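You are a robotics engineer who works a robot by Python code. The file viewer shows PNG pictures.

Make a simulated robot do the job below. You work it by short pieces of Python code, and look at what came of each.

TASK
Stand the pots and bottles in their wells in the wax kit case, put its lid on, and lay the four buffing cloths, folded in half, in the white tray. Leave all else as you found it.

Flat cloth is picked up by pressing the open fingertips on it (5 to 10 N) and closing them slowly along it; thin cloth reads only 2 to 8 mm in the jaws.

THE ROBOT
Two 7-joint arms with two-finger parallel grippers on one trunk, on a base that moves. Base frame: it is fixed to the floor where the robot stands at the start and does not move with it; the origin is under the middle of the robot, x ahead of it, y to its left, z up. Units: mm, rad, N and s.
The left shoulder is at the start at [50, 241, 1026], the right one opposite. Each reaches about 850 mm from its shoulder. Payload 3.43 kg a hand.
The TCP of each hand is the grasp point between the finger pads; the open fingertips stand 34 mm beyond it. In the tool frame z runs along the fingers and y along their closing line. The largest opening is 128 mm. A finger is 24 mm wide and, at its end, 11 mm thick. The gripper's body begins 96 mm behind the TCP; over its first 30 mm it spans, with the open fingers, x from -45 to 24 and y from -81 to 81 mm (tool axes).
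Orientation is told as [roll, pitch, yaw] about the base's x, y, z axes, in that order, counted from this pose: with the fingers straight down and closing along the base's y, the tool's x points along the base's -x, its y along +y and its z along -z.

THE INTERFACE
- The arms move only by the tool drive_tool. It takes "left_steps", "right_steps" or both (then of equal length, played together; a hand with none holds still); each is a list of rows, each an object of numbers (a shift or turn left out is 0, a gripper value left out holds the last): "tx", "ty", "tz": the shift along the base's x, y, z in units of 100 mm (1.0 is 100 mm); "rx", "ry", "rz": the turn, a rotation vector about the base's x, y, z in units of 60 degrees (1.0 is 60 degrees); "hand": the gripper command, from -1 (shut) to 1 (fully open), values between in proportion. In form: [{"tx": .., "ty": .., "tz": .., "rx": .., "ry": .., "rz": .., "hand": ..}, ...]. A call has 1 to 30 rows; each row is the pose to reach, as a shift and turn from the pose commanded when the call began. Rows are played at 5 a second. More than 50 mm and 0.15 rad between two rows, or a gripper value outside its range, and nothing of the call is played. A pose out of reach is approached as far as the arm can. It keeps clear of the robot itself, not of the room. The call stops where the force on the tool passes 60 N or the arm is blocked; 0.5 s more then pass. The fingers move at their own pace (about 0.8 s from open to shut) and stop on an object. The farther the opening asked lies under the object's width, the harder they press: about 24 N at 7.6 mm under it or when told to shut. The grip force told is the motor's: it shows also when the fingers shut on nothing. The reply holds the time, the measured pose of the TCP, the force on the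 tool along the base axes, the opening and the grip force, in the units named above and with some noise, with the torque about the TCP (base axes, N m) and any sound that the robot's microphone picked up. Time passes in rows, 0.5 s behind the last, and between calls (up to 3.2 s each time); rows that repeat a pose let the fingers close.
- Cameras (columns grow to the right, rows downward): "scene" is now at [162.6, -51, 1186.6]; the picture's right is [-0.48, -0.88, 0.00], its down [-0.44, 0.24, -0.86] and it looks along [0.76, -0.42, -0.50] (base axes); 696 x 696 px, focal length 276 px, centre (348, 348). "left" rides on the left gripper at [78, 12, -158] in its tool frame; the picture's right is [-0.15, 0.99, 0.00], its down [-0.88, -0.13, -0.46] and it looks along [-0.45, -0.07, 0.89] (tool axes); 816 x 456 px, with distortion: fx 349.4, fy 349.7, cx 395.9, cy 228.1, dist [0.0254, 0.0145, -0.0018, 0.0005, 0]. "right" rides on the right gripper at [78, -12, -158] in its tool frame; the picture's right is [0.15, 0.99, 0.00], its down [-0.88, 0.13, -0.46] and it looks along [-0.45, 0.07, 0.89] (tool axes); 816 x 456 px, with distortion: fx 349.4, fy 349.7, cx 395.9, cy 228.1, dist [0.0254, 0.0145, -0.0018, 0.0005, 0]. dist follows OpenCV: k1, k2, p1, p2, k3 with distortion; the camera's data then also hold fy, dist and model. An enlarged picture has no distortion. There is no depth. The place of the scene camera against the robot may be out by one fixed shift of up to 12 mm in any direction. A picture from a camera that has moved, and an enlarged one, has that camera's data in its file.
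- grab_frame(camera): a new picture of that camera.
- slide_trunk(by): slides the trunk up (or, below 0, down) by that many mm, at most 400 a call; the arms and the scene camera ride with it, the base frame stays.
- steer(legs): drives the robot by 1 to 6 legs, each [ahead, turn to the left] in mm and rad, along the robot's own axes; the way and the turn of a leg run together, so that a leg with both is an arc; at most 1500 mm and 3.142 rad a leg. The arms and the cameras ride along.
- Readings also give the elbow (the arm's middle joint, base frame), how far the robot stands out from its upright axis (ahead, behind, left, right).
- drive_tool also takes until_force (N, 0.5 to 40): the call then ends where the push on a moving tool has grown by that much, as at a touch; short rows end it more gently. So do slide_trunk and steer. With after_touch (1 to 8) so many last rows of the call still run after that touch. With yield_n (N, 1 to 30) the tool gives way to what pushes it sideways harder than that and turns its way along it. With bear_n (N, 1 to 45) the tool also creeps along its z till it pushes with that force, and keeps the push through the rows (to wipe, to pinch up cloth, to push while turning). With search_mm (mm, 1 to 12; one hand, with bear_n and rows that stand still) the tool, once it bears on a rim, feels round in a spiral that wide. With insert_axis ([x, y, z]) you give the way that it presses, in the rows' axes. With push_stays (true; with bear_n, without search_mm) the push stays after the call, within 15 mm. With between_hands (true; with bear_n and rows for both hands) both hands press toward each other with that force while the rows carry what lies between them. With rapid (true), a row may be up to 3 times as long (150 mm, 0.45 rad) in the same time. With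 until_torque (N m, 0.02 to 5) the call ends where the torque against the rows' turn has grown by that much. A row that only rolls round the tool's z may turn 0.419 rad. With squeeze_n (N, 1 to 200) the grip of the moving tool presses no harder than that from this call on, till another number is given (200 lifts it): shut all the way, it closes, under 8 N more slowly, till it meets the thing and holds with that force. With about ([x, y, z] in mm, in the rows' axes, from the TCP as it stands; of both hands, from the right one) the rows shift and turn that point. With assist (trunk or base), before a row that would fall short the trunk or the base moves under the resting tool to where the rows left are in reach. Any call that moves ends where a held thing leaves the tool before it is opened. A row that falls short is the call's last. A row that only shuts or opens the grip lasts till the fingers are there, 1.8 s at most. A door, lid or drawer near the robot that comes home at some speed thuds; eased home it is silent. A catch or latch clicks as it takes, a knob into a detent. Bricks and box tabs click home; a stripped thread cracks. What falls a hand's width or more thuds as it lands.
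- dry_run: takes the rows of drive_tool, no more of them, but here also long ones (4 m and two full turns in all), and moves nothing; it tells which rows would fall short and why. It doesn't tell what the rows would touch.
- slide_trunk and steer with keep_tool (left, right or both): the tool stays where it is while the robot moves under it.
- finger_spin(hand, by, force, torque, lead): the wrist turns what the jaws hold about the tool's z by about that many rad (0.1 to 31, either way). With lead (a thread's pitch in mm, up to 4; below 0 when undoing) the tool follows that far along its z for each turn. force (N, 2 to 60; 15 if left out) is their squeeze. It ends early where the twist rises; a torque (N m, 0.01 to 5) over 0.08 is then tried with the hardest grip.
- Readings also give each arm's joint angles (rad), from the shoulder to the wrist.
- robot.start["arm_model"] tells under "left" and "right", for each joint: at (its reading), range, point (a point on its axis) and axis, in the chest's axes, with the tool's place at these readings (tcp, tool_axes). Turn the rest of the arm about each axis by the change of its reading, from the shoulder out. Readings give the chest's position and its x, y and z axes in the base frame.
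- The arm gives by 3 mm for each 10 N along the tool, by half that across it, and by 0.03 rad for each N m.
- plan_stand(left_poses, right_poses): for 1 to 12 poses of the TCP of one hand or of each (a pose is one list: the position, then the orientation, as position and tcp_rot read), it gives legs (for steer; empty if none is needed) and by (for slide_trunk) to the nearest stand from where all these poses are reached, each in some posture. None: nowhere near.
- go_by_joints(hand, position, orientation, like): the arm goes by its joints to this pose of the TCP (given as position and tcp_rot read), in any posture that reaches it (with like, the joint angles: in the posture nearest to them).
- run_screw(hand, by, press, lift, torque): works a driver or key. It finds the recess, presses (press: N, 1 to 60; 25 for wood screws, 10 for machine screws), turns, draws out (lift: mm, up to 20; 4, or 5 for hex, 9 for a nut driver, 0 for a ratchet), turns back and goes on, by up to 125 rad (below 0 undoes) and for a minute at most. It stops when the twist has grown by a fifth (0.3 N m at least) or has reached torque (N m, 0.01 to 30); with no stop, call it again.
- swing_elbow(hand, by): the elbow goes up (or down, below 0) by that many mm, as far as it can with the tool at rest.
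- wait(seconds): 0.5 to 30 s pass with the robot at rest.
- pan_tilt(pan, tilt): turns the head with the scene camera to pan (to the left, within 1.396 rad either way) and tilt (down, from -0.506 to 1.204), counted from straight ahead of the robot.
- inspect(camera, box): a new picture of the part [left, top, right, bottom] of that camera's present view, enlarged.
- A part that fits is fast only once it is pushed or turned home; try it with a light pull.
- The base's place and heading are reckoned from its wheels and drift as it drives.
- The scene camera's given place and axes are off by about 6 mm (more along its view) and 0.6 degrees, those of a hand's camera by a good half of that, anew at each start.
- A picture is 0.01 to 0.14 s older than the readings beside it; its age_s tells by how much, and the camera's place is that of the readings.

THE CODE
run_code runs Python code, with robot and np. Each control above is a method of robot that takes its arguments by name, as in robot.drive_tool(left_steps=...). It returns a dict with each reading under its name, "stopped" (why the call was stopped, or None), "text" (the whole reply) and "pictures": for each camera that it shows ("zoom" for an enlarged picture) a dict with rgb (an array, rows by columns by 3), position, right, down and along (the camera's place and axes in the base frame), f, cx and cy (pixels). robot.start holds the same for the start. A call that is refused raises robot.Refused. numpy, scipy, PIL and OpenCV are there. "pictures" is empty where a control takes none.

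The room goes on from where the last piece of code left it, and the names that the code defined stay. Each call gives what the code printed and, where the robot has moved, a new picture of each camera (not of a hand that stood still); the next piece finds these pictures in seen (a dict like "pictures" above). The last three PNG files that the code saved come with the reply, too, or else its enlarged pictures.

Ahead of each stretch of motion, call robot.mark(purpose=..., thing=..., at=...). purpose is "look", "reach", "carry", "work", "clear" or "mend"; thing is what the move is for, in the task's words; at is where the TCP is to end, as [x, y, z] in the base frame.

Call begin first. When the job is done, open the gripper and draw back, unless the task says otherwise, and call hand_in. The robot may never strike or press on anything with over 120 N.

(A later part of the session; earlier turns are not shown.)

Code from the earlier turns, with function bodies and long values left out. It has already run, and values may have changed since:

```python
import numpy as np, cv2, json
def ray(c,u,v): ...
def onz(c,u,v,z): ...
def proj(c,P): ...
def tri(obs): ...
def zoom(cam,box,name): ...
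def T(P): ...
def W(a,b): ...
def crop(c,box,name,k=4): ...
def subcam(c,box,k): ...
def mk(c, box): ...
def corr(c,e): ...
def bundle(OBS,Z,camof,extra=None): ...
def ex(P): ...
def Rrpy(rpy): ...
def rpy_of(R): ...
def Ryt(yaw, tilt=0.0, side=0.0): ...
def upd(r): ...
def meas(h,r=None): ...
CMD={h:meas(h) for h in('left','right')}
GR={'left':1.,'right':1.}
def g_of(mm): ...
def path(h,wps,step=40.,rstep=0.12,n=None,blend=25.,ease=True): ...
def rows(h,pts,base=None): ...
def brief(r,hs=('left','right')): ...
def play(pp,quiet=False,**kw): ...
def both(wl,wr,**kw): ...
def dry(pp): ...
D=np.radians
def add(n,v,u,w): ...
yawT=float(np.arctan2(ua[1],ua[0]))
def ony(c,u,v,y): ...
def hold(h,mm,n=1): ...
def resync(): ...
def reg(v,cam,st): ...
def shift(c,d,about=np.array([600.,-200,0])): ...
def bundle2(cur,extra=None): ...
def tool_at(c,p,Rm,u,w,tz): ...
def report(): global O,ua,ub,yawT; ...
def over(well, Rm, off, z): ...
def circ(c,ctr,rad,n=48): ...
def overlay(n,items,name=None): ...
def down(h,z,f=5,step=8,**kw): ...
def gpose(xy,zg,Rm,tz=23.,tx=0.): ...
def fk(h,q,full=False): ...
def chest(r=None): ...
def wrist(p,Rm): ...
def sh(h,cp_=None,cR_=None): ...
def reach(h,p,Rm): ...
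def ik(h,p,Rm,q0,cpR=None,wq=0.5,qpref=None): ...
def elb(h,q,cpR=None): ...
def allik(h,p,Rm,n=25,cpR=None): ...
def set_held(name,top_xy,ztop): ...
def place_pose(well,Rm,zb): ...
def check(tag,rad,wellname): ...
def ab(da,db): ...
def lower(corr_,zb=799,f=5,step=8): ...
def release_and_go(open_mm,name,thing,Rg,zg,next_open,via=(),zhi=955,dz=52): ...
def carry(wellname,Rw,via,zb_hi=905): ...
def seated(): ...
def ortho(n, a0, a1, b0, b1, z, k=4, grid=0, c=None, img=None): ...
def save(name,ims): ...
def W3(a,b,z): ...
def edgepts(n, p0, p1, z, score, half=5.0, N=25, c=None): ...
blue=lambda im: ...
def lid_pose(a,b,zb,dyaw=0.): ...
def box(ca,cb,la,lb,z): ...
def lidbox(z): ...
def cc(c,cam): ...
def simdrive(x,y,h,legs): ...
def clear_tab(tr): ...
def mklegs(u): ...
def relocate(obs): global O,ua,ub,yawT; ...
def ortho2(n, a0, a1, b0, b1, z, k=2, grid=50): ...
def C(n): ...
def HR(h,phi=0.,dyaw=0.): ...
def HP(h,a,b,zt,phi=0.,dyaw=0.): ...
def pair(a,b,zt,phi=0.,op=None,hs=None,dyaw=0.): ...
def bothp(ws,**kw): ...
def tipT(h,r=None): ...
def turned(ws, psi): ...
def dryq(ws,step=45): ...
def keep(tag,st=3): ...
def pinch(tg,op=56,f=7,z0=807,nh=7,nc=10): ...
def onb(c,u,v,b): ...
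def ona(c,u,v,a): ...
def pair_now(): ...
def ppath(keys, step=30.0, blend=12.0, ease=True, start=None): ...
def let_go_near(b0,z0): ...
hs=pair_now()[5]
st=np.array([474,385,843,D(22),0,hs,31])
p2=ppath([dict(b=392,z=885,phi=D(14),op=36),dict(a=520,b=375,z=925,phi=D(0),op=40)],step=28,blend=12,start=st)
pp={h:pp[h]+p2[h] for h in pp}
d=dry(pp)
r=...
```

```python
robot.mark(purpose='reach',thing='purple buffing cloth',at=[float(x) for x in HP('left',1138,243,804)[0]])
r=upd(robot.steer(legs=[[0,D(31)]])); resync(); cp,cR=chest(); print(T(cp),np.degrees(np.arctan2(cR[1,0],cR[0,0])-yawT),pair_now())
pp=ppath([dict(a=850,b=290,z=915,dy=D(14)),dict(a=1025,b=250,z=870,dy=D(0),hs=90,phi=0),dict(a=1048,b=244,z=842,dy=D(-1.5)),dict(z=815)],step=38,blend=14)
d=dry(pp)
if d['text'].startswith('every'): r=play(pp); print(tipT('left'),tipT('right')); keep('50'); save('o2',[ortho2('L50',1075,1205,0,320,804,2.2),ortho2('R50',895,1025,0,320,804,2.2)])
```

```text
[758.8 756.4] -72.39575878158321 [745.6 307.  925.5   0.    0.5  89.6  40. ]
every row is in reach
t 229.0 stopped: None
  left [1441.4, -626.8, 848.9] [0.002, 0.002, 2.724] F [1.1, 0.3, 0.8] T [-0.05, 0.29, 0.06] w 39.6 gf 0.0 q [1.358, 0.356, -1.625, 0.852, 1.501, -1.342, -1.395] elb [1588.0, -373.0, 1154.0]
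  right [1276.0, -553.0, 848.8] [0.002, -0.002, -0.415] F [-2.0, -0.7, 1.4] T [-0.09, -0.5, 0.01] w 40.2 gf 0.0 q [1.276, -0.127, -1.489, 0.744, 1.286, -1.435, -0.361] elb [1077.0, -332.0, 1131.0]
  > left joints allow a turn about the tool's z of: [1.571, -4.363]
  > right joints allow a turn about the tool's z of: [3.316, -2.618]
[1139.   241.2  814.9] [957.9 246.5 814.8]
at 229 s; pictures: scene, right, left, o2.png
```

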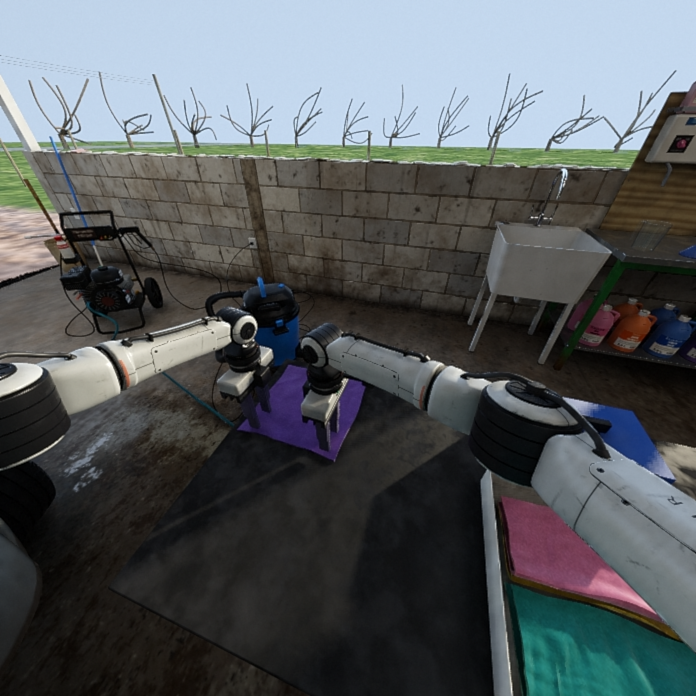

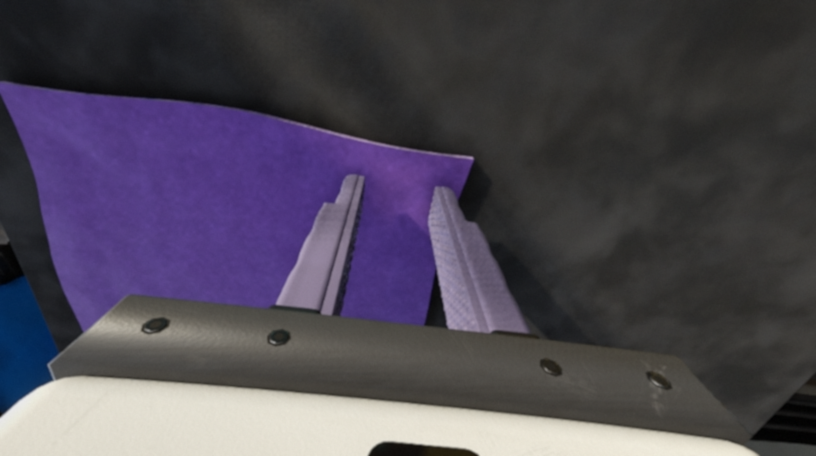

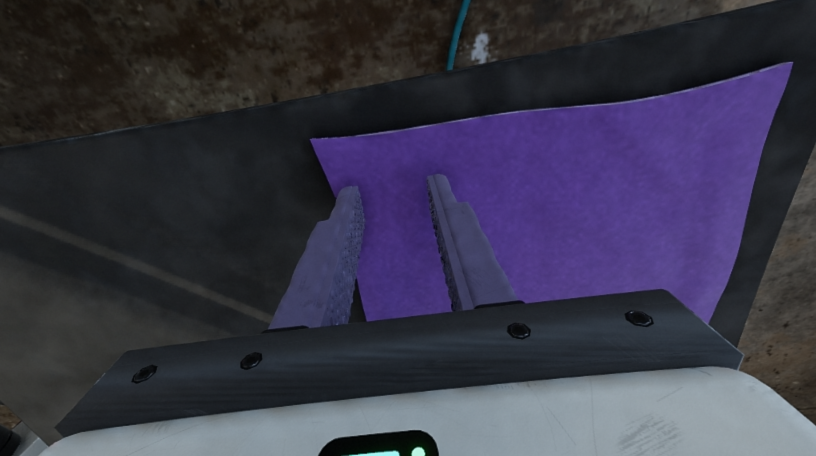

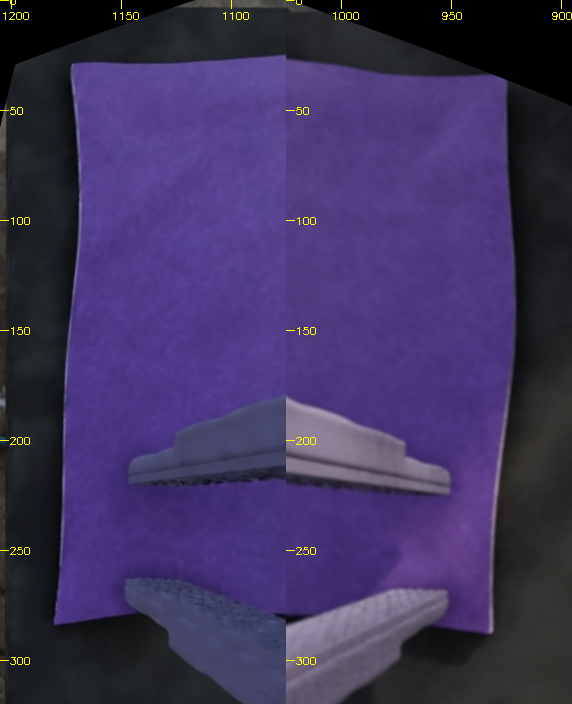

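```python
robot.mark(purpose='work',thing='purple buffing cloth',at=[float(x) for x in HP('left',1138,390,804)[0]])
resync(); pp={}
for h in('left','right'):
    t=tipT(h); Rm=CMD[h][1]; p1=W3(t[0],t[1]-1,805)-Rm[:,2]*34
    pp[h]=[(p1+[0,0,4],Rm,GR[h])]+[(p1,Rm,GR[h])]*4+[(p1+ab(0,d_),Rm,GR[h]) for d_ in (5,15,32,52,74,96,117,135,146,150)]
r=play(pp,bear_n=4); print(tipT('left'),tipT('right')); keep('51')
save('o2',[ortho2('L51',1075,1205,130,460,804,2.2),ortho2('R51',895,1025,130,460,804,2.2)])
```

```text
t 232.7 stopped: None
  left [1496.2, -491.1, 838.6] [0.012, 0.002, 2.724] F [-1.0, -3.6, 5.1] T [-0.19, 0.16, -0.1] w 39.1 gf 0.0 q [1.292, 0.841, -1.646, 1.677, 1.342, -1.302, -1.03] elb [1722.0, -306.0, 1155.0]
  right [1333.0, -414.9, 838.2] [-0.005, -0.003, -0.417] F [-1.9, -3.2, 3.9] T [-0.04, -0.48, 0.02] w 39.3 gf 0.5 q [1.161, -0.03, -1.543, 1.37, 1.154, -1.525, 0.164] elb [1048.0, -321.0, 1095.0]
  > left joints allow a turn about the tool's z of: [1.92, -4.014]
  > right joints allow a turn about the tool's z of: [3.316, -3.142]
[1137.8  387.2  804.6] [957.9 395.6 804.2]
at 233 s; pictures: scene, right, left, o2.png
```

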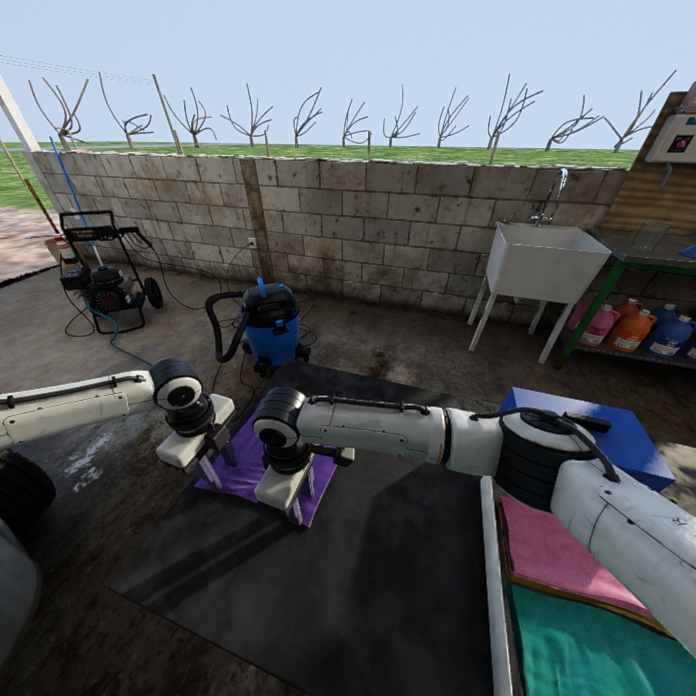

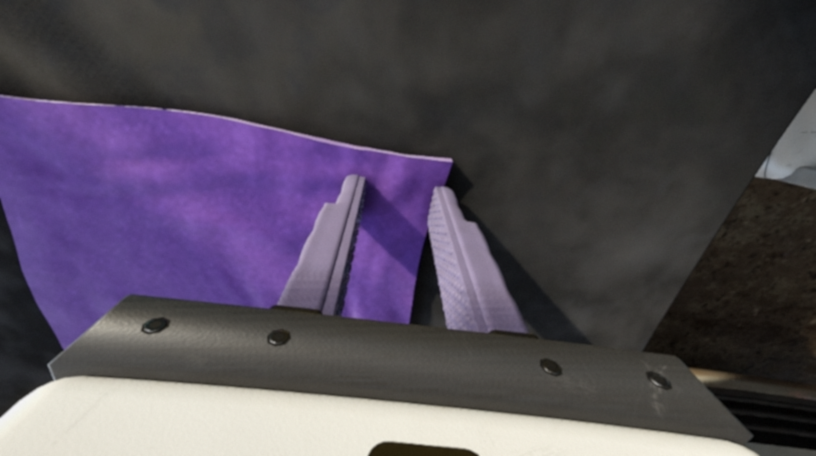

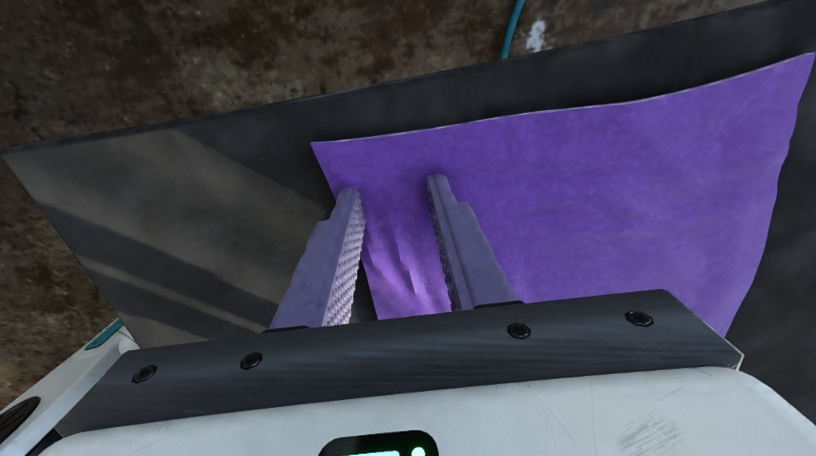

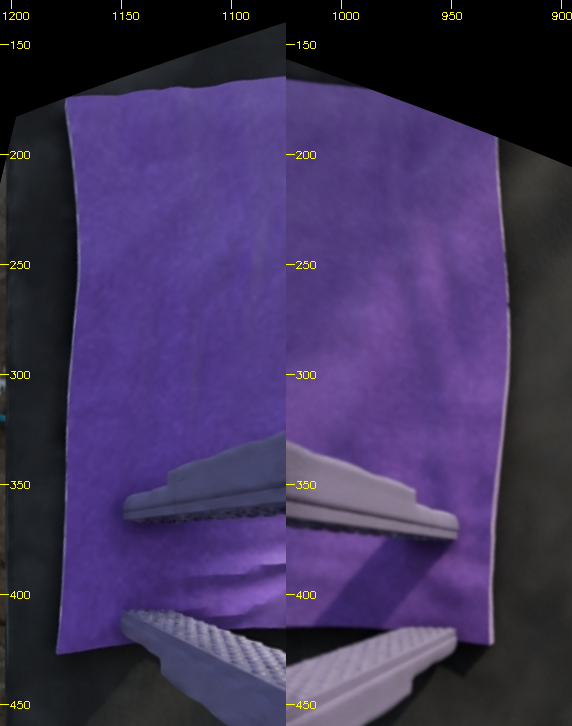

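```python
robot.mark(purpose='reach',thing='purple buffing cloth',at=[float(x) for x in HP('left',1141,295,804)[0]])
resync()
pp=ppath([dict(z=828),dict(a=1051,b=300,z=830,dy=D(0.3),hs=90,phi=0,op=56),dict(b=294,z=818)],step=26,blend=8)
r=play(pp); print(tipT('left'),tipT('right')); keep('52'); save('o2',[ortho2('L52',1075,1205,130,460,804,2.2),ortho2('R52',895,1025,130,460,804,2.2)])
```

```text
t 234.9 stopped: None
  left [1465.2, -575.9, 849.8] [-0.016, -0.004, 2.752] F [0.4, 0.1, 0.6] T [0.08, 0.14, -0.1] w 54.5 gf 0.1 q [1.335, 0.564, -1.606, 1.211, 1.447, -1.363, -1.211] elb [1649.0, -352.0, 1154.0]
  right [1297.2, -511.6, 850.3] [0.004, 0.002, -0.389] F [-1.9, -0.2, 1.2] T [0.11, -0.49, 0.04] w 57.3 gf 0.0 q [1.227, -0.077, -1.463, 0.981, 1.215, -1.494, -0.211] elb [1062.0, -328.0, 1117.0]
  > left joints allow a turn about the tool's z of: [1.745, -4.189]
  > right joints allow a turn about the tool's z of: [3.316, -2.793]
[1141.3  298.   815.8] [961.6 292.9 816.3]
at 235 s; pictures: scene, right, left, o2.png
```

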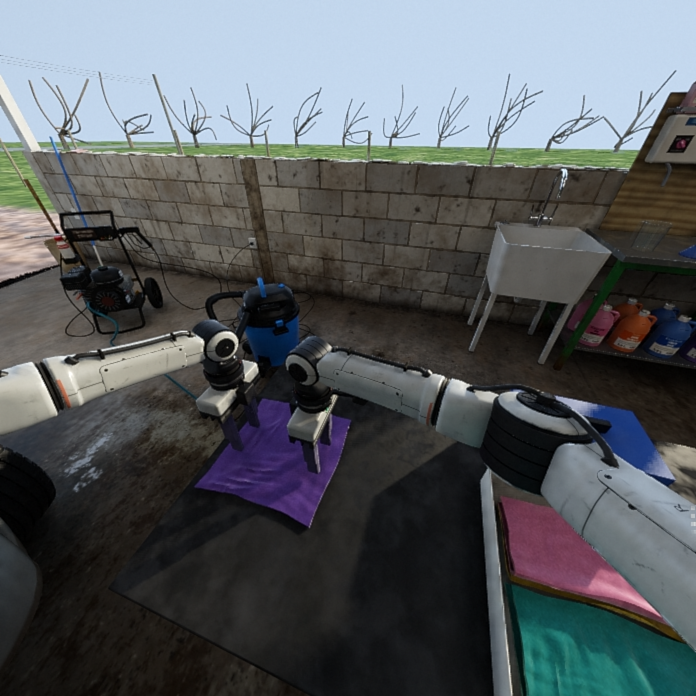

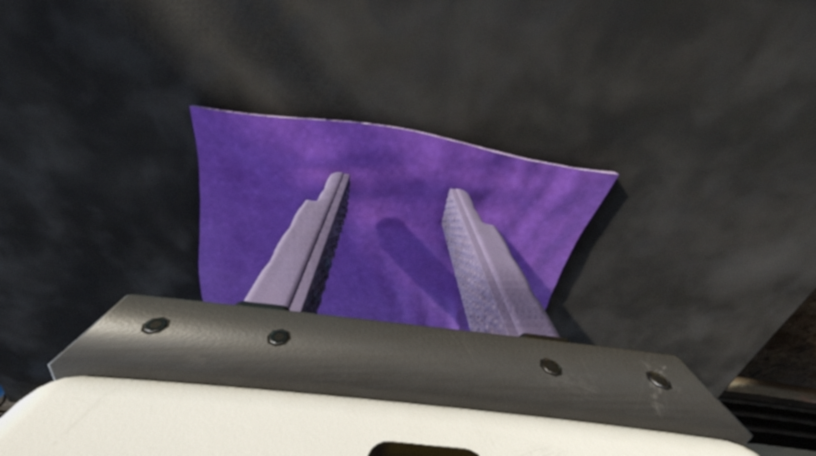

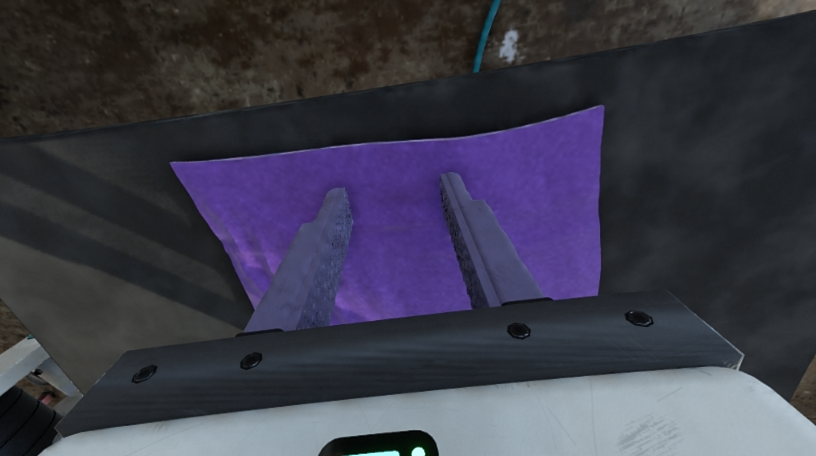

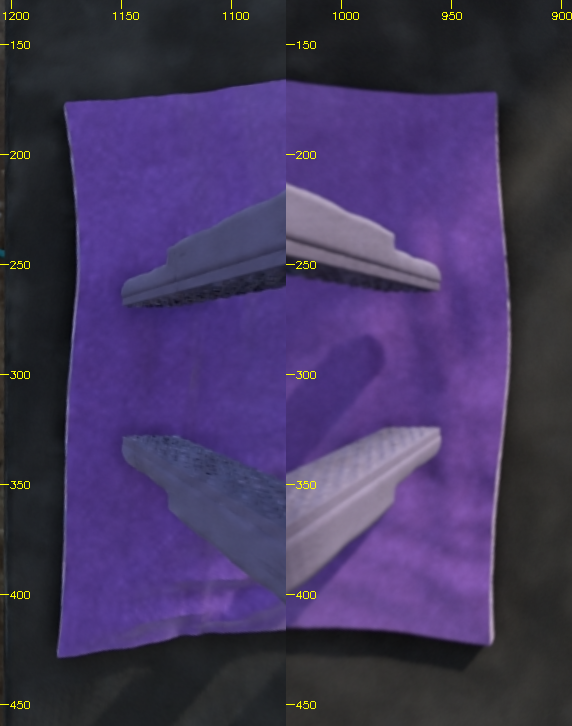

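```python
def pinch2(tg,dy,op=56,f=7,z0=805,nh=5,nc=8):
    pp={}
    for h,(a,b) in tg.items():
        p1,Rm=HP(h,a,b,z0,0,dy)
        pp[h]=[(p1+[0,0,4],Rm,g_of(op))]+[(p1,Rm,g_of(op))]*(nh+1)+[(p1,Rm,g_of(op*(1-(i+1)/nc))) for i in range(nc)]+[(p1,Rm,-1.)]*2
    r=play(pp,bear_n=f,squeeze_n=200)
    for h in tg: print(h,tipT(h))
    return r
robot.mark(purpose='work',thing='purple buffing cloth',at=[float(x) for x in HP('left',1141,297,803)[0]])
resync()
r=pinch2({'left':(1141.5,297.5),'right':(962,294)},D(0.7)); keep('53')
if min(r['left_gripper_width'],r['right_gripper_width'])>3:
    robot.mark(purpose='carry',thing='purple buffing cloth',at=[float(x) for x in HP('left',563,501,835)[0]])
    resync(); print(pair_now())
    pp=ppath([dict(z=935),dict(a=1000,b=390,z=1002)],step=26,blend=20)
    d=dry(pp)
    if d['text'].startswith('every'):
        r=play(pp); keep('54')
        if min(r['left_gripper_width'],r['right_gripper_width'])>3:
            r=upd(robot.steer(legs=[[0,-D(31)]])); resync(); cp,cR=chest(); print(T(cp),np.degrees(np.arctan2(cR[1,0],cR[0,0])-yawT),pair_now()); keep('55')
```

```text
t 238.4 stopped: stopped in row 10 (right hand): the held thing left the tool; the commanded pose is now the measured one
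  left [1465.4, -575.8, 839.0] [0.007, 0.009, 2.763] F [1.2, 0.5, 4.0] T [-0.05, 0.27, -0.11] w 34.5 gf 0.4 q [1.312, 0.571, -1.609, 1.229, 1.41, -1.328, -1.182] elb [1651.0, -350.0, 1148.0]
  right [1298.4, -510.4, 838.4] [0.002, -0.003, -0.379] F [-2.4, -0.7, 2.6] T [0.07, -0.83, 0.12] w 32.9 gf 0.8 q [1.206, -0.082, -1.468, 0.967, 1.199, -1.47, -0.229] elb [1064.0, -326.0, 1111.0]
  > left joints allow a turn about the tool's z of: [1.745, -4.189]
  > right joints allow a turn about the tool's z of: [3.316, -2.793]
  > stopped in row 10 (right hand): the held thing left the tool; the commanded pose is now the measured one
left [1141.9  297.4  805. ]
right [962.4 294.4 804.4]
[1052.2  295.9  804.7    0.     0.    89.8    0. ]
every row is in reach
t 241.3 stopped: None
  left [1453.8, -469.4, 1034.5] [0.009, 0.0, 2.765] F [1.0, 0.5, 1.0] T [-0.11, 0.27, 0.1] w 0.0 gf 17.4 q [1.621, 0.81, -1.47, 1.841, 1.637, -1.688, -0.827] elb [1714.0, -321.0, 1232.0]
  right [1286.1, -403.6, 1034.8] [-0.009, 0.0, -0.373] F [-0.2, -1.6, 0.3] T [0.16, -0.17, 0.0] w 0.0 gf 18.9 q [1.562, 0.129, -1.396, 1.651, 1.566, -1.745, 0.239] elb [996.0, -343.0, 1219.0]
  > left joints allow a turn about the tool's z of: [2.094, -3.84]
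  > right joints allow a turn about the tool's z of: [2.793, -3.142]
at 241 s; pictures: scene, right, left
```

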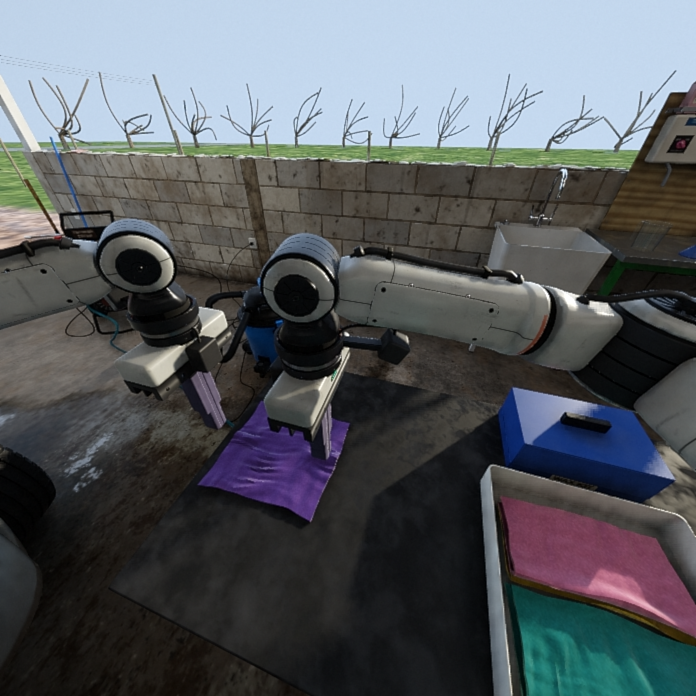

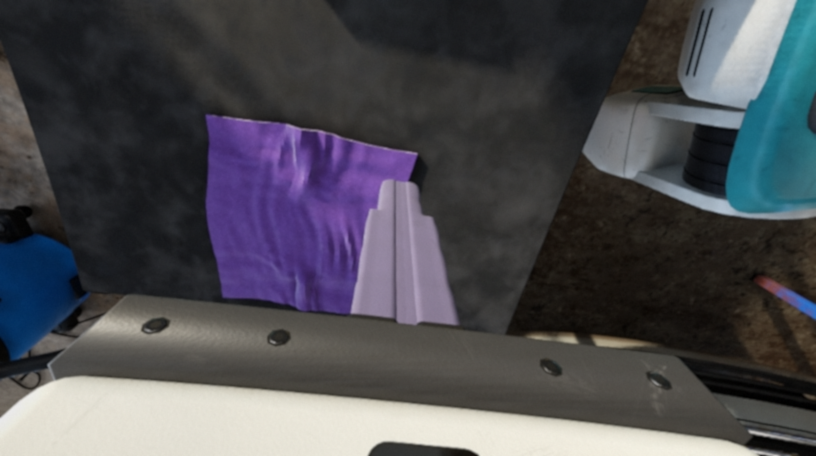

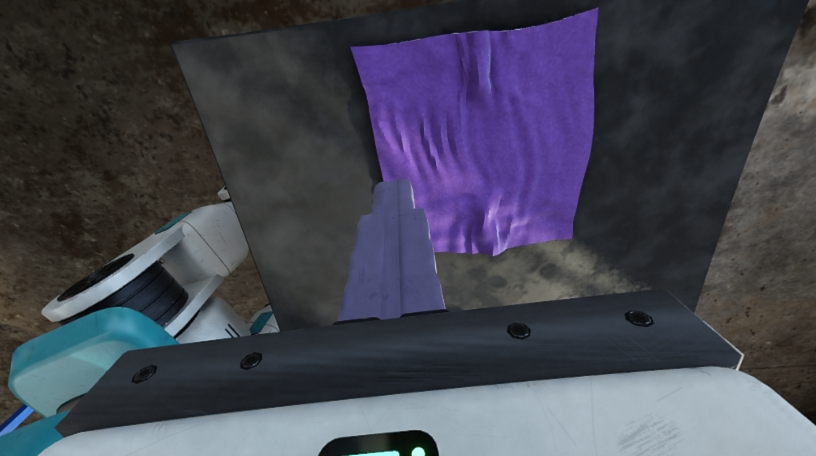

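```python
save('o1',[ortho2('L54',900,1205,140,460,805,2),ortho2('R54',900,1205,140,460,805,2)])
save('o2',[ortho2('L53',1075,1205,130,460,804,2.2),ortho2('R53',895,1025,130,460,804,2.2)])
zoom('left',[330,0,640,270],'l54')
```

```text
at 241 s; pictures: o1.png, o2.png, l54.png
```

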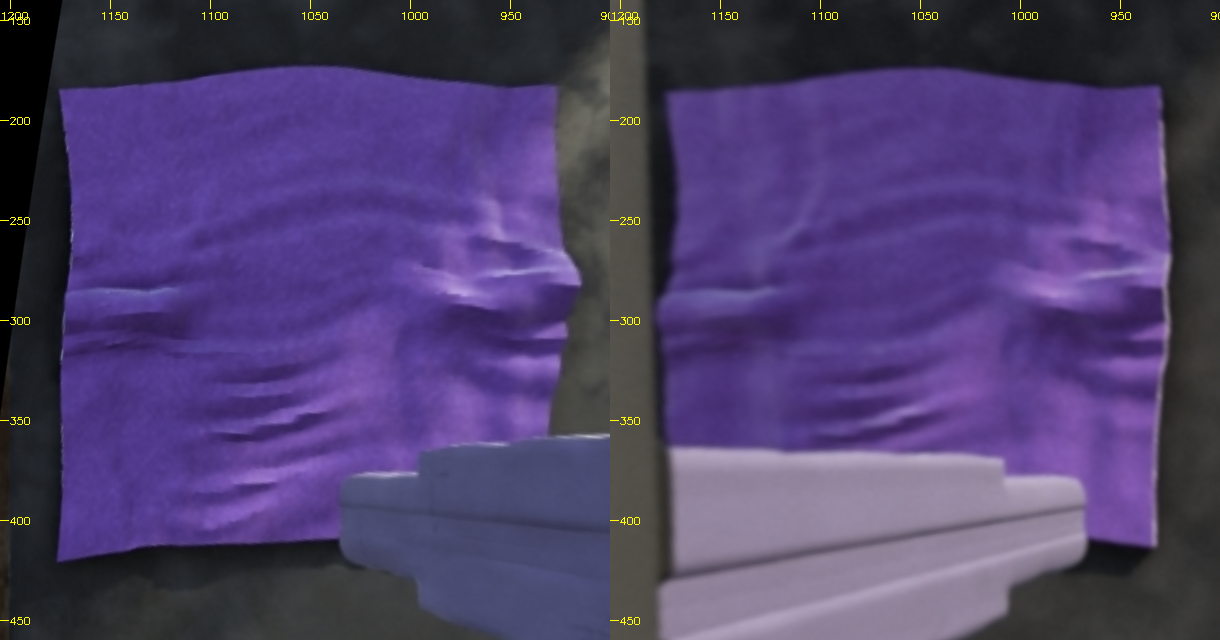

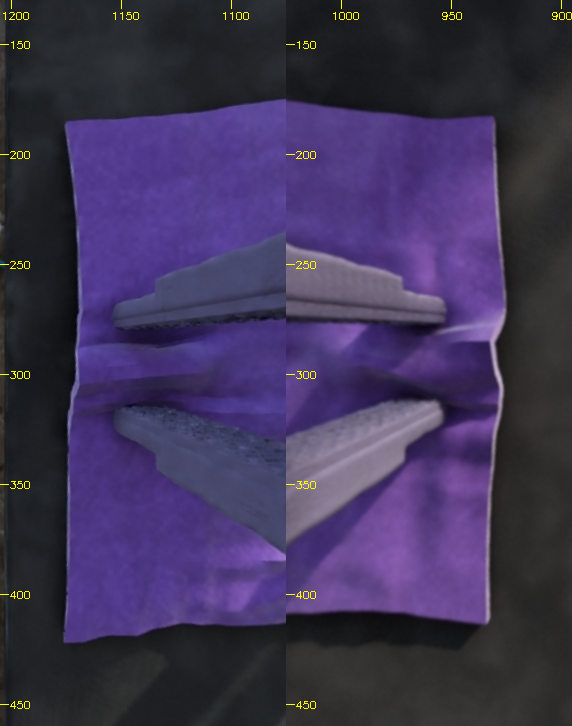

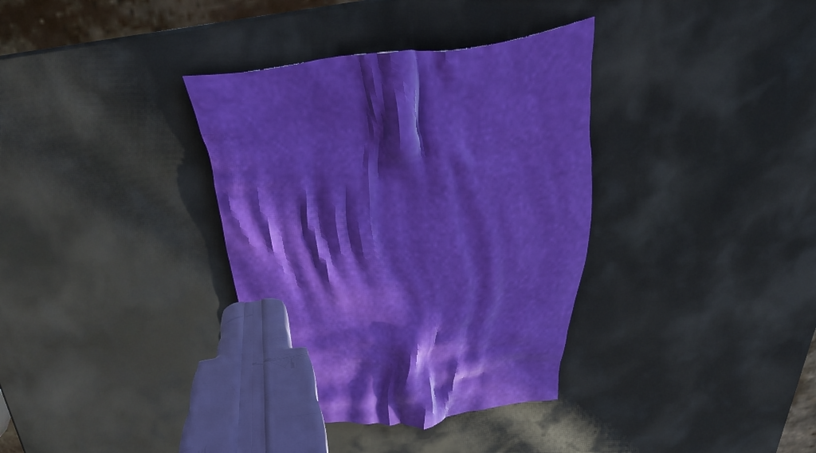

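```python
robot.mark(purpose='mend',thing='purple buffing cloth',at=[float(x) for x in HP('left',1141,298,803)[0]])
resync()
pp=ppath([dict(a=1045,b=312,z=900,op=54,dy=D(0.7),hs=89.7,phi=0),dict(a=1051.5,b=297,z=850),dict(z=818)],step=36,blend=12)
r=play(pp); resync(); print(tipT('left'),tipT('right'))
r=pinch2({'left':(1141.3,298),'right':(962,296)},D(0.7),op=54,f=8,z0=804,nh=7,nc=10); keep('56')
```

```text
t 243.6 stopped: None
  left [1465.3, -575.4, 852.1] [-0.005, 0.002, 2.765] F [-1.2, 0.4, 0.5] T [-0.1, -0.14, 0.19] w 54.5 gf 0.1 q [1.33, 0.574, -1.592, 1.234, 1.428, -1.367, -1.185] elb [1652.0, -351.0, 1153.0]
  right [1298.8, -508.8, 851.8] [-0.003, 0.0, -0.379] F [-1.3, 0.3, 2.3] T [-0.14, -0.23, -0.02] w 54.3 gf 0.1 q [1.288, -0.068, -1.571, 1.009, 1.316, -1.436, -0.182] elb [1059.0, -333.0, 1133.0]
  > left joints allow a turn about the tool's z of: [1.745, -4.189]
  > right joints allow a turn about the tool's z of: [3.316, -2.793]
[1141.4  298.1  818.1] [962.  295.8 817.8]
t 248.4 stopped: stopped in row 14 (right hand): the held thing left the tool; the commanded pose is now the measured one
  left [1464.2, -576.1, 839.1] [0.004, -0.003, 2.759] F [0.0, 2.1, 3.4] T [-0.21, 0.11, 0.03] w 26.2 gf 0.9 q [1.3, 0.565, -1.585, 1.213, 1.414, -1.34, -1.203] elb [1650.0, -350.0, 1145.0]
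  right [1299.6, -508.9, 838.3] [0.002, 0.002, -0.379] F [-2.4, -0.7, 3.6] T [0.06, -0.52, -0.04] w 25.5 gf 0.7 q [1.262, -0.086, -1.573, 0.963, 1.304, -1.421, -0.206] elb [1064.0, -331.0, 1125.0]
  > left joints allow a turn about the tool's z of: [1.745, -4.189]
  > right joints allow a turn about the tool's z of: [3.316, -2.793]
  > stopped in row 14 (right hand): the held thing left the tool; the commanded pose is now the measured one
left [1140.5  296.7  805.1]
right [962.8 296.2 804.3]
at 248 s; pictures: scene, right, left
```

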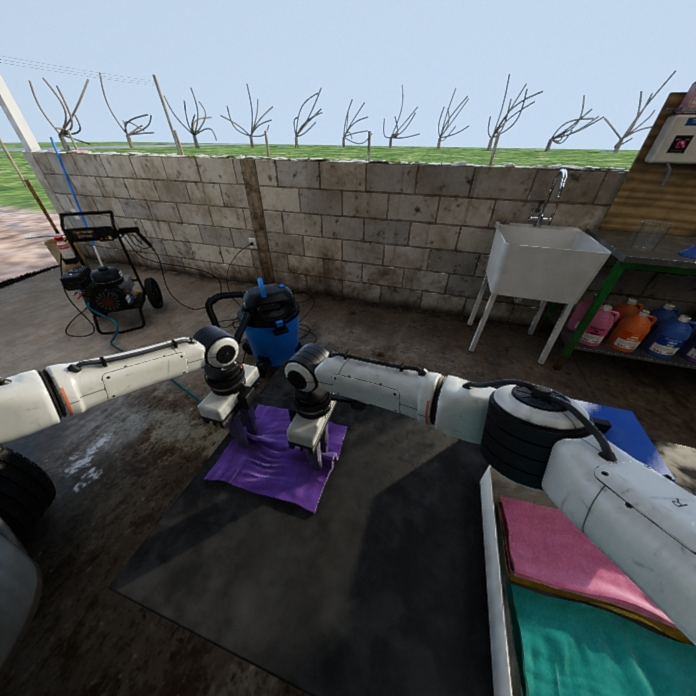

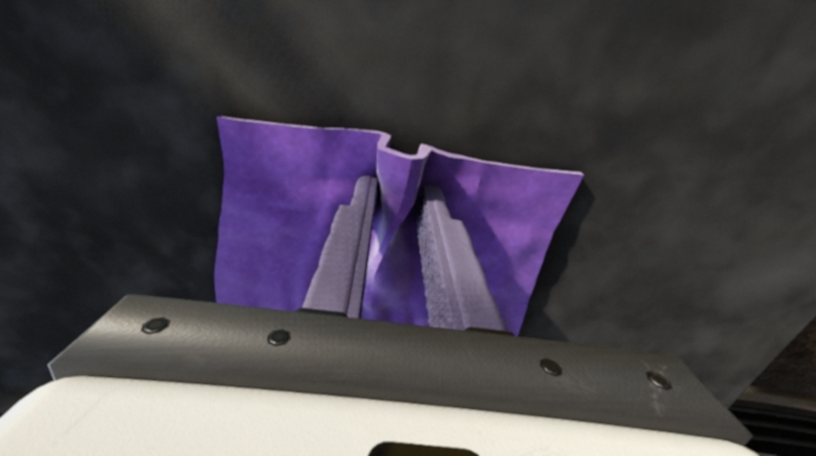

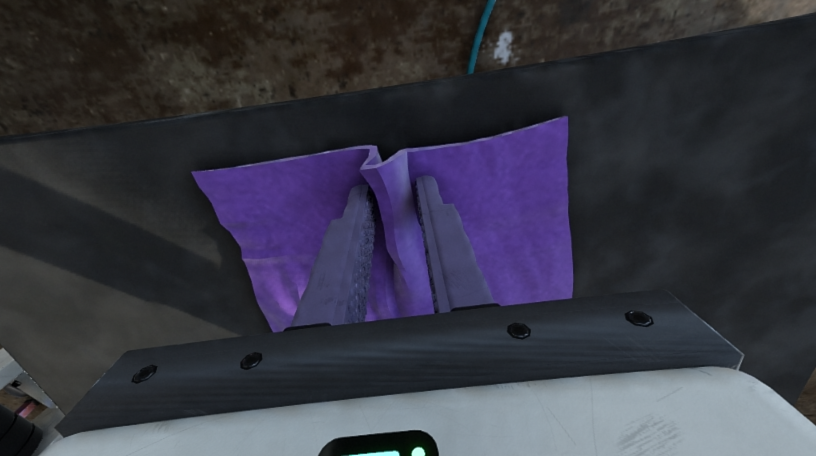

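```python
resync()
pp={h:[(CMD[h][0],CMD[h][1],g_of(w)) for w in (21,15,9,0,0,0)] for h in('left','right')}
r=play(pp,bear_n=6); keep('57'); print(tipT('left'),tipT('right'))
save('o2',[ortho2('L57',1075,1205,130,460,804,2.2),ortho2('R57',895,1025,130,460,804,2.2)])
```

```text
t 251.4 stopped: None
  left [1464.1, -576.4, 838.6] [0.009, -0.005, 2.754] F [0.0, 2.3, 6.0] T [-0.25, 0.16, 0.09] w 5.3 gf 20.3 q [1.299, 0.569, -1.583, 1.216, 1.41, -1.333, -1.208] elb [1651.0, -349.0, 1145.0]
  right [1300.0, -508.8, 837.7] [-0.003, 0.0, -0.379] F [-2.4, 1.4, 6.7] T [-0.3, -0.4, -0.11] w 6.0 gf 18.4 q [1.26, -0.086, -1.574, 0.967, 1.299, -1.417, -0.202] elb [1064.0, -331.0, 1125.0]
  > left joints allow a turn about the tool's z of: [1.745, -4.189]
  > right joints allow a turn about the tool's z of: [3.316, -2.793]
[1140.5  296.3  804.6] [963.2 296.3 803.7]
at 251 s; pictures: scene, right, left, o2.png
```

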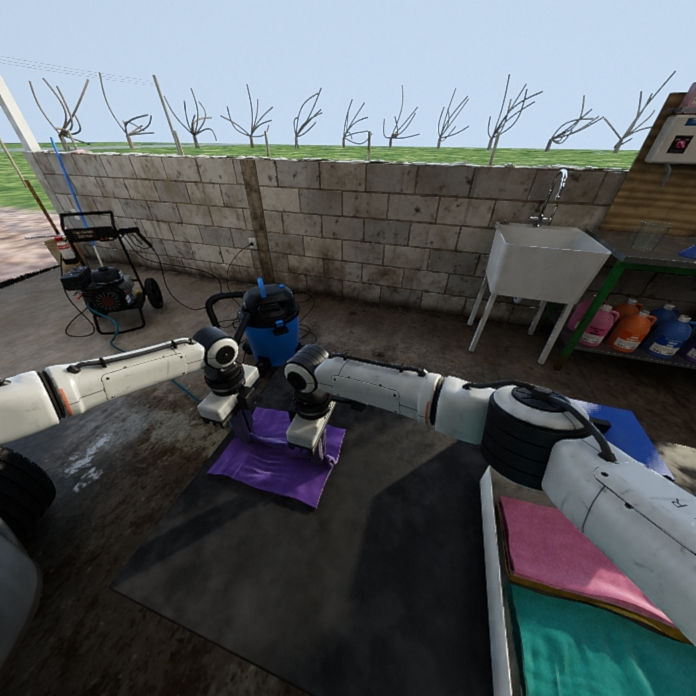

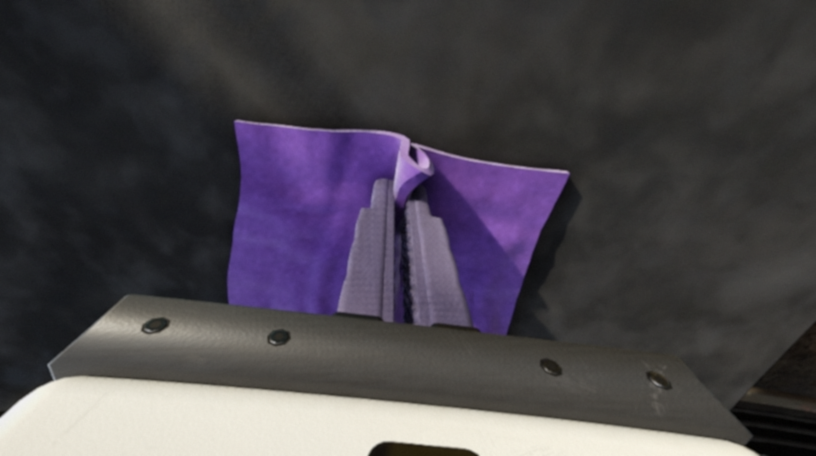

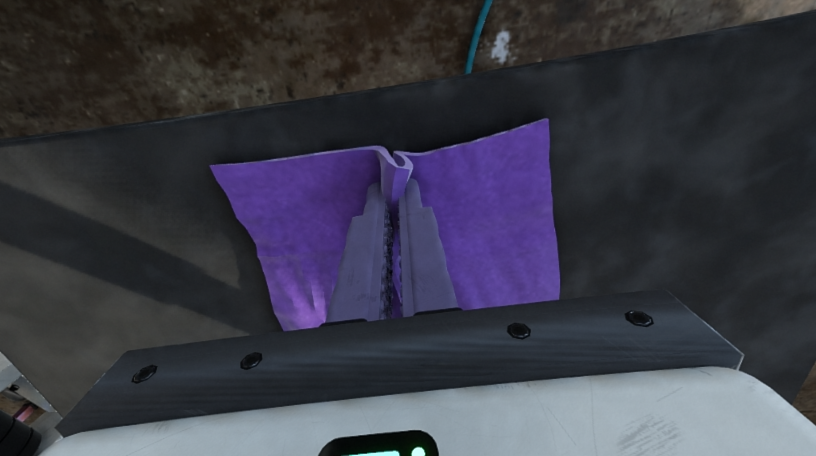

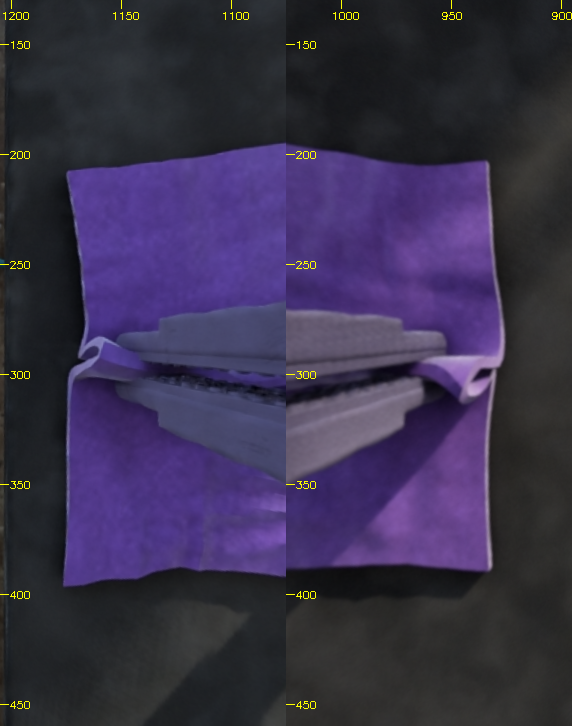

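```python
robot.mark(purpose='carry',thing='purple buffing cloth',at=[float(x) for x in HP('left',563,495,835)[0]])
resync(); print(pair_now())
pp=ppath([dict(z=925),dict(a=1000,b=390,z=995,hs=89.3)],step=26,blend=20)
r=play(pp); keep('58')
if not r['stopped'] and 3<min(r['left_gripper_width'],r['right_gripper_width'])<10:
    r=upd(robot.steer(legs=[[0,-D(31)]])); resync(); cp,cR=chest(); print(r['stopped'],T(cp),np.degrees(np.arctan2(cR[1,0],cR[0,0])-yawT),pair_now()); keep('59')
    zoom('scene',[100,400,400,620],'s59'); reg('s59','scene',3)
```

```text
[1051.8  296.3  804.2    0.    -0.    88.7    0. ]
t 254.3 stopped: None
  left [1452.9, -470.2, 1025.4] [0.002, 0.003, 2.756] F [0.6, 0.2, -0.1] T [-0.05, 0.24, 0.08] w 5.3 gf 20.1 q [1.587, 0.801, -1.454, 1.836, 1.613, -1.691, -0.834] elb [1712.0, -322.0, 1224.0]
  right [1286.6, -402.0, 1026.6] [-0.005, 0.0, -0.393] F [-2.3, -1.9, -0.8] T [0.44, -0.76, 0.17] w 5.8 gf 18.1 q [1.538, 0.127, -1.396, 1.656, 1.546, -1.745, 0.262] elb [997.0, -342.0, 1211.0]
  > left joints allow a turn about the tool's z of: [2.094, -3.84]
  > right joints allow a turn about the tool's z of: [2.793, -3.142]
None [759.6 756.3] -103.33990096394976 [777.6 318.1 992.    0.   -0.5  89.9   0. ]
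at 258 s; pictures: scene, right, left, s59.png
```

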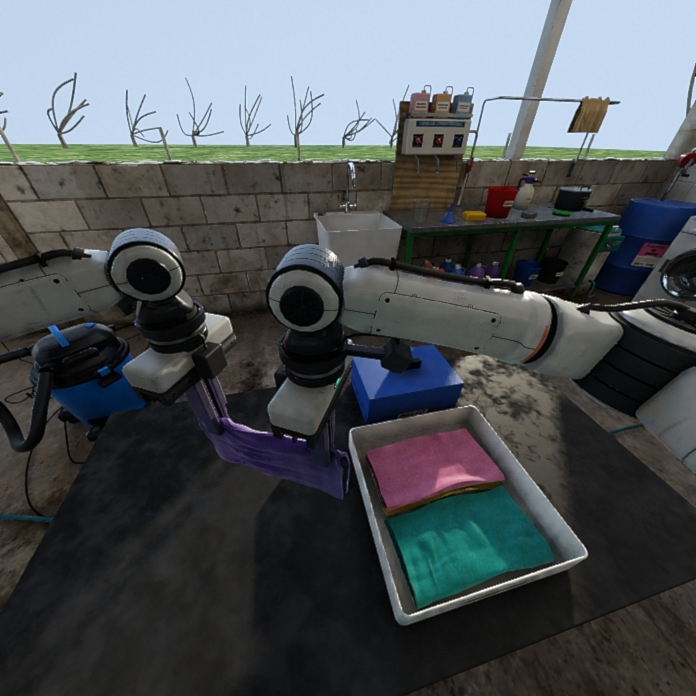

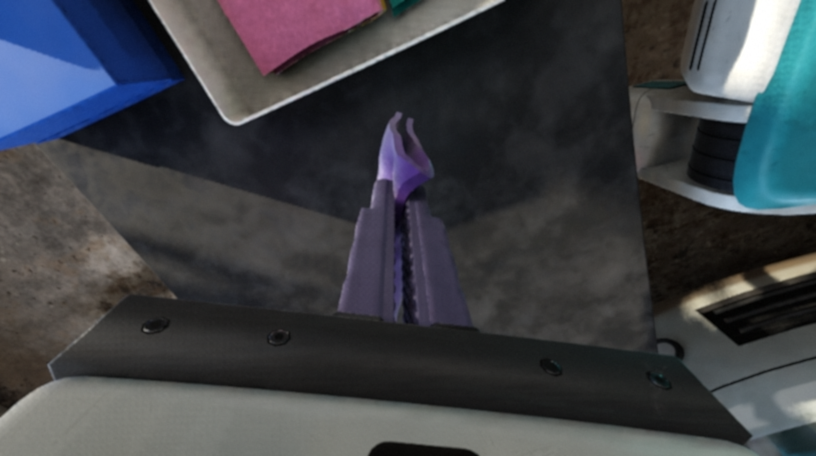

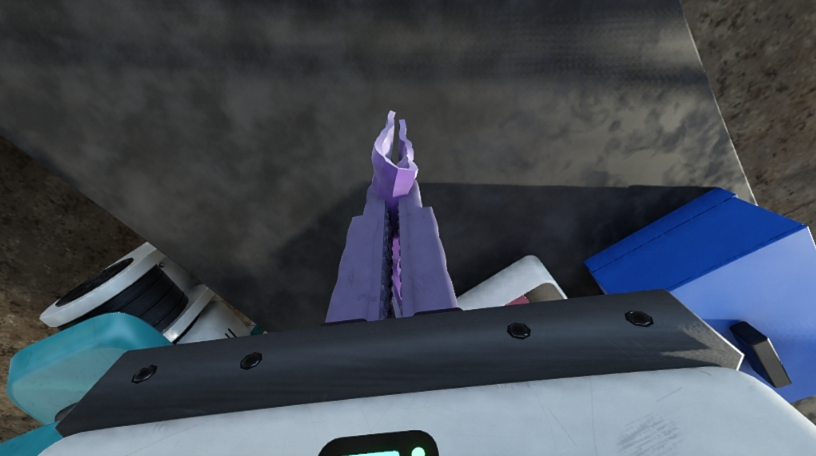

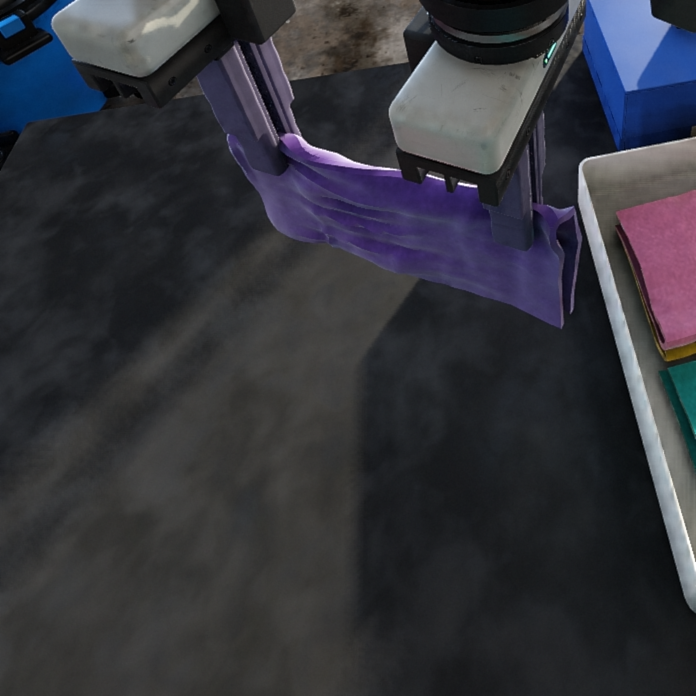

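```python
for ob in ([('R59',399,112),('s59',573,312)],[('R59',410,118),('s59',562,327)]):
    p_,e=tri([(C(v),u,w) for v,u,w in ob]); print(T(p_),p_[2].round(1),e)
print('bottom mid',[onz(C('s59'),420,278,z_) for z_ in(880,890)],[T(onz(C('s59'),420,278,z_)) for z_ in(870,880,890,900)])
print('lid corner',T(onz(C('R59'),112,82,894)),T(onz(C('L59'),808,226,894)),'case bottom',T(onz(C('R59'),182,79,799)))
save('o1',[ortho2('S59',290,650,200,570,860,1.5),ortho2('S59',290,650,200,570,815,1.5)])
```

```text
[669.1 378.1] 894.9 [0.6, 0.6]
[678.1 384. ] 889.0 [0.2, 0.2]
bottom mid [array([1135.8, -414.9,  880. ]), array([1136.8, -409.4,  890. ])] [array([776.7, 315. ]), array([775.6, 320.5]), array([774.4, 326. ]), array([773.3, 331.5])]
lid corner [569.3 185.2] [568.1  27.1] case bottom [572.7 182.5]
at 258 s; pictures: o1.png
```

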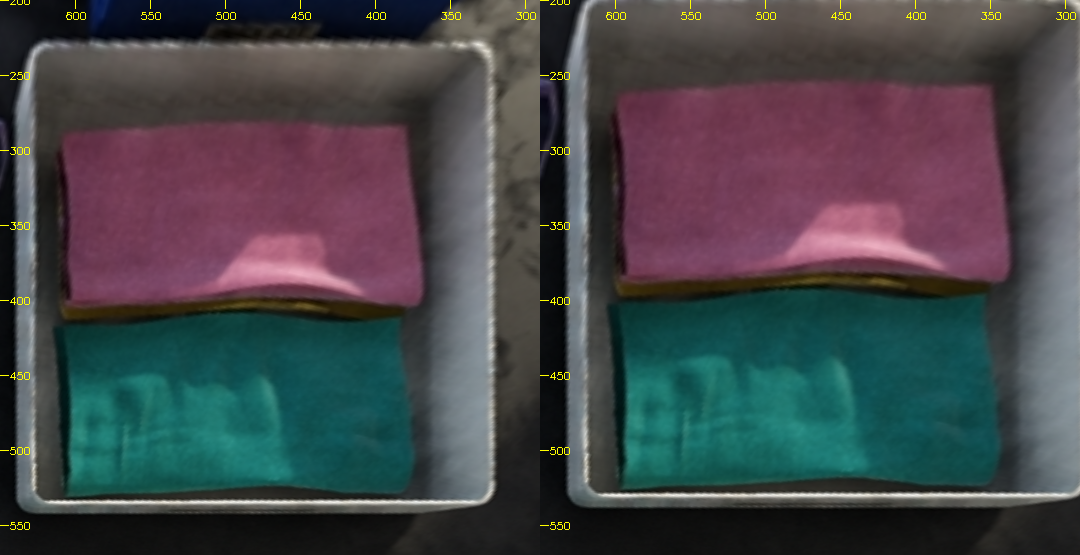

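```python
pp=ppath([dict(a=640,b=365,z=993,dy=D(-12),phi=D(3)),dict(a=510,b=392,z=991,dy=D(-1),phi=D(7)),dict(a=474,b=402,z=978,dy=0,phi=D(9)),dict(b=402,z=930,phi=D(10))],step=32,blend=12)
st=np.array([474,402,930,D(10),0,pair_now()[5],0])
p2=ppath([dict(b=404,z=917),dict(b=423,z=905),dict(b=462,z=867,phi=D(12)),dict(b=497,z=835,phi=D(12))],step=13,blend=6,start=st)
print(len(pp['left']),len(p2['left'])); d=dry({h:pp[h]+p2[h] for h in pp})
if d['text'].startswith('every'):
    r=play(pp,quiet=True); keep('60')
    if not r['stopped']: r=play(p2); print(pair_now()); keep('61')
    else: brief(r)
    zoom('left',[200,40,600,320],'l61'); zoom('right',[200,40,600,320],'r61')
    for v,cm in(('l61','left'),('r61','right')): reg(v,cm,3)
```

```text
15 13
every row is in reach
t 264.9 stopped: None
  left [1009.6, -164.3, 868.3] [0.206, 0.003, 2.747] F [0.9, 0.3, 1.2] T [0.05, 0.24, -0.09] w 5.3 gf 20.4 q [1.393, -0.284, -1.824, 1.632, 1.218, -1.508, 0.637] elb [1200.0, -358.0, 1159.0]
  right [843.9, -95.5, 868.0] [-0.209, 0.002, -0.394] F [-2.7, -2.3, 0.8] T [0.31, -0.75, 0.17] w 5.5 gf 18.1 q [1.068, 1.424, -1.531, 2.349, 1.033, -1.154, -0.773] elb [782.0, 226.0, 1185.0]
  > left joints allow a turn about the tool's z of: [0.873, -2.443]
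  > right joints allow a turn about the tool's z of: [3.665, -2.269]
[473.5 497.1 834.9   0.2  -0.   89.8   0. ]
at 265 s; pictures: scene, right, left, l61.png, r61.png
```

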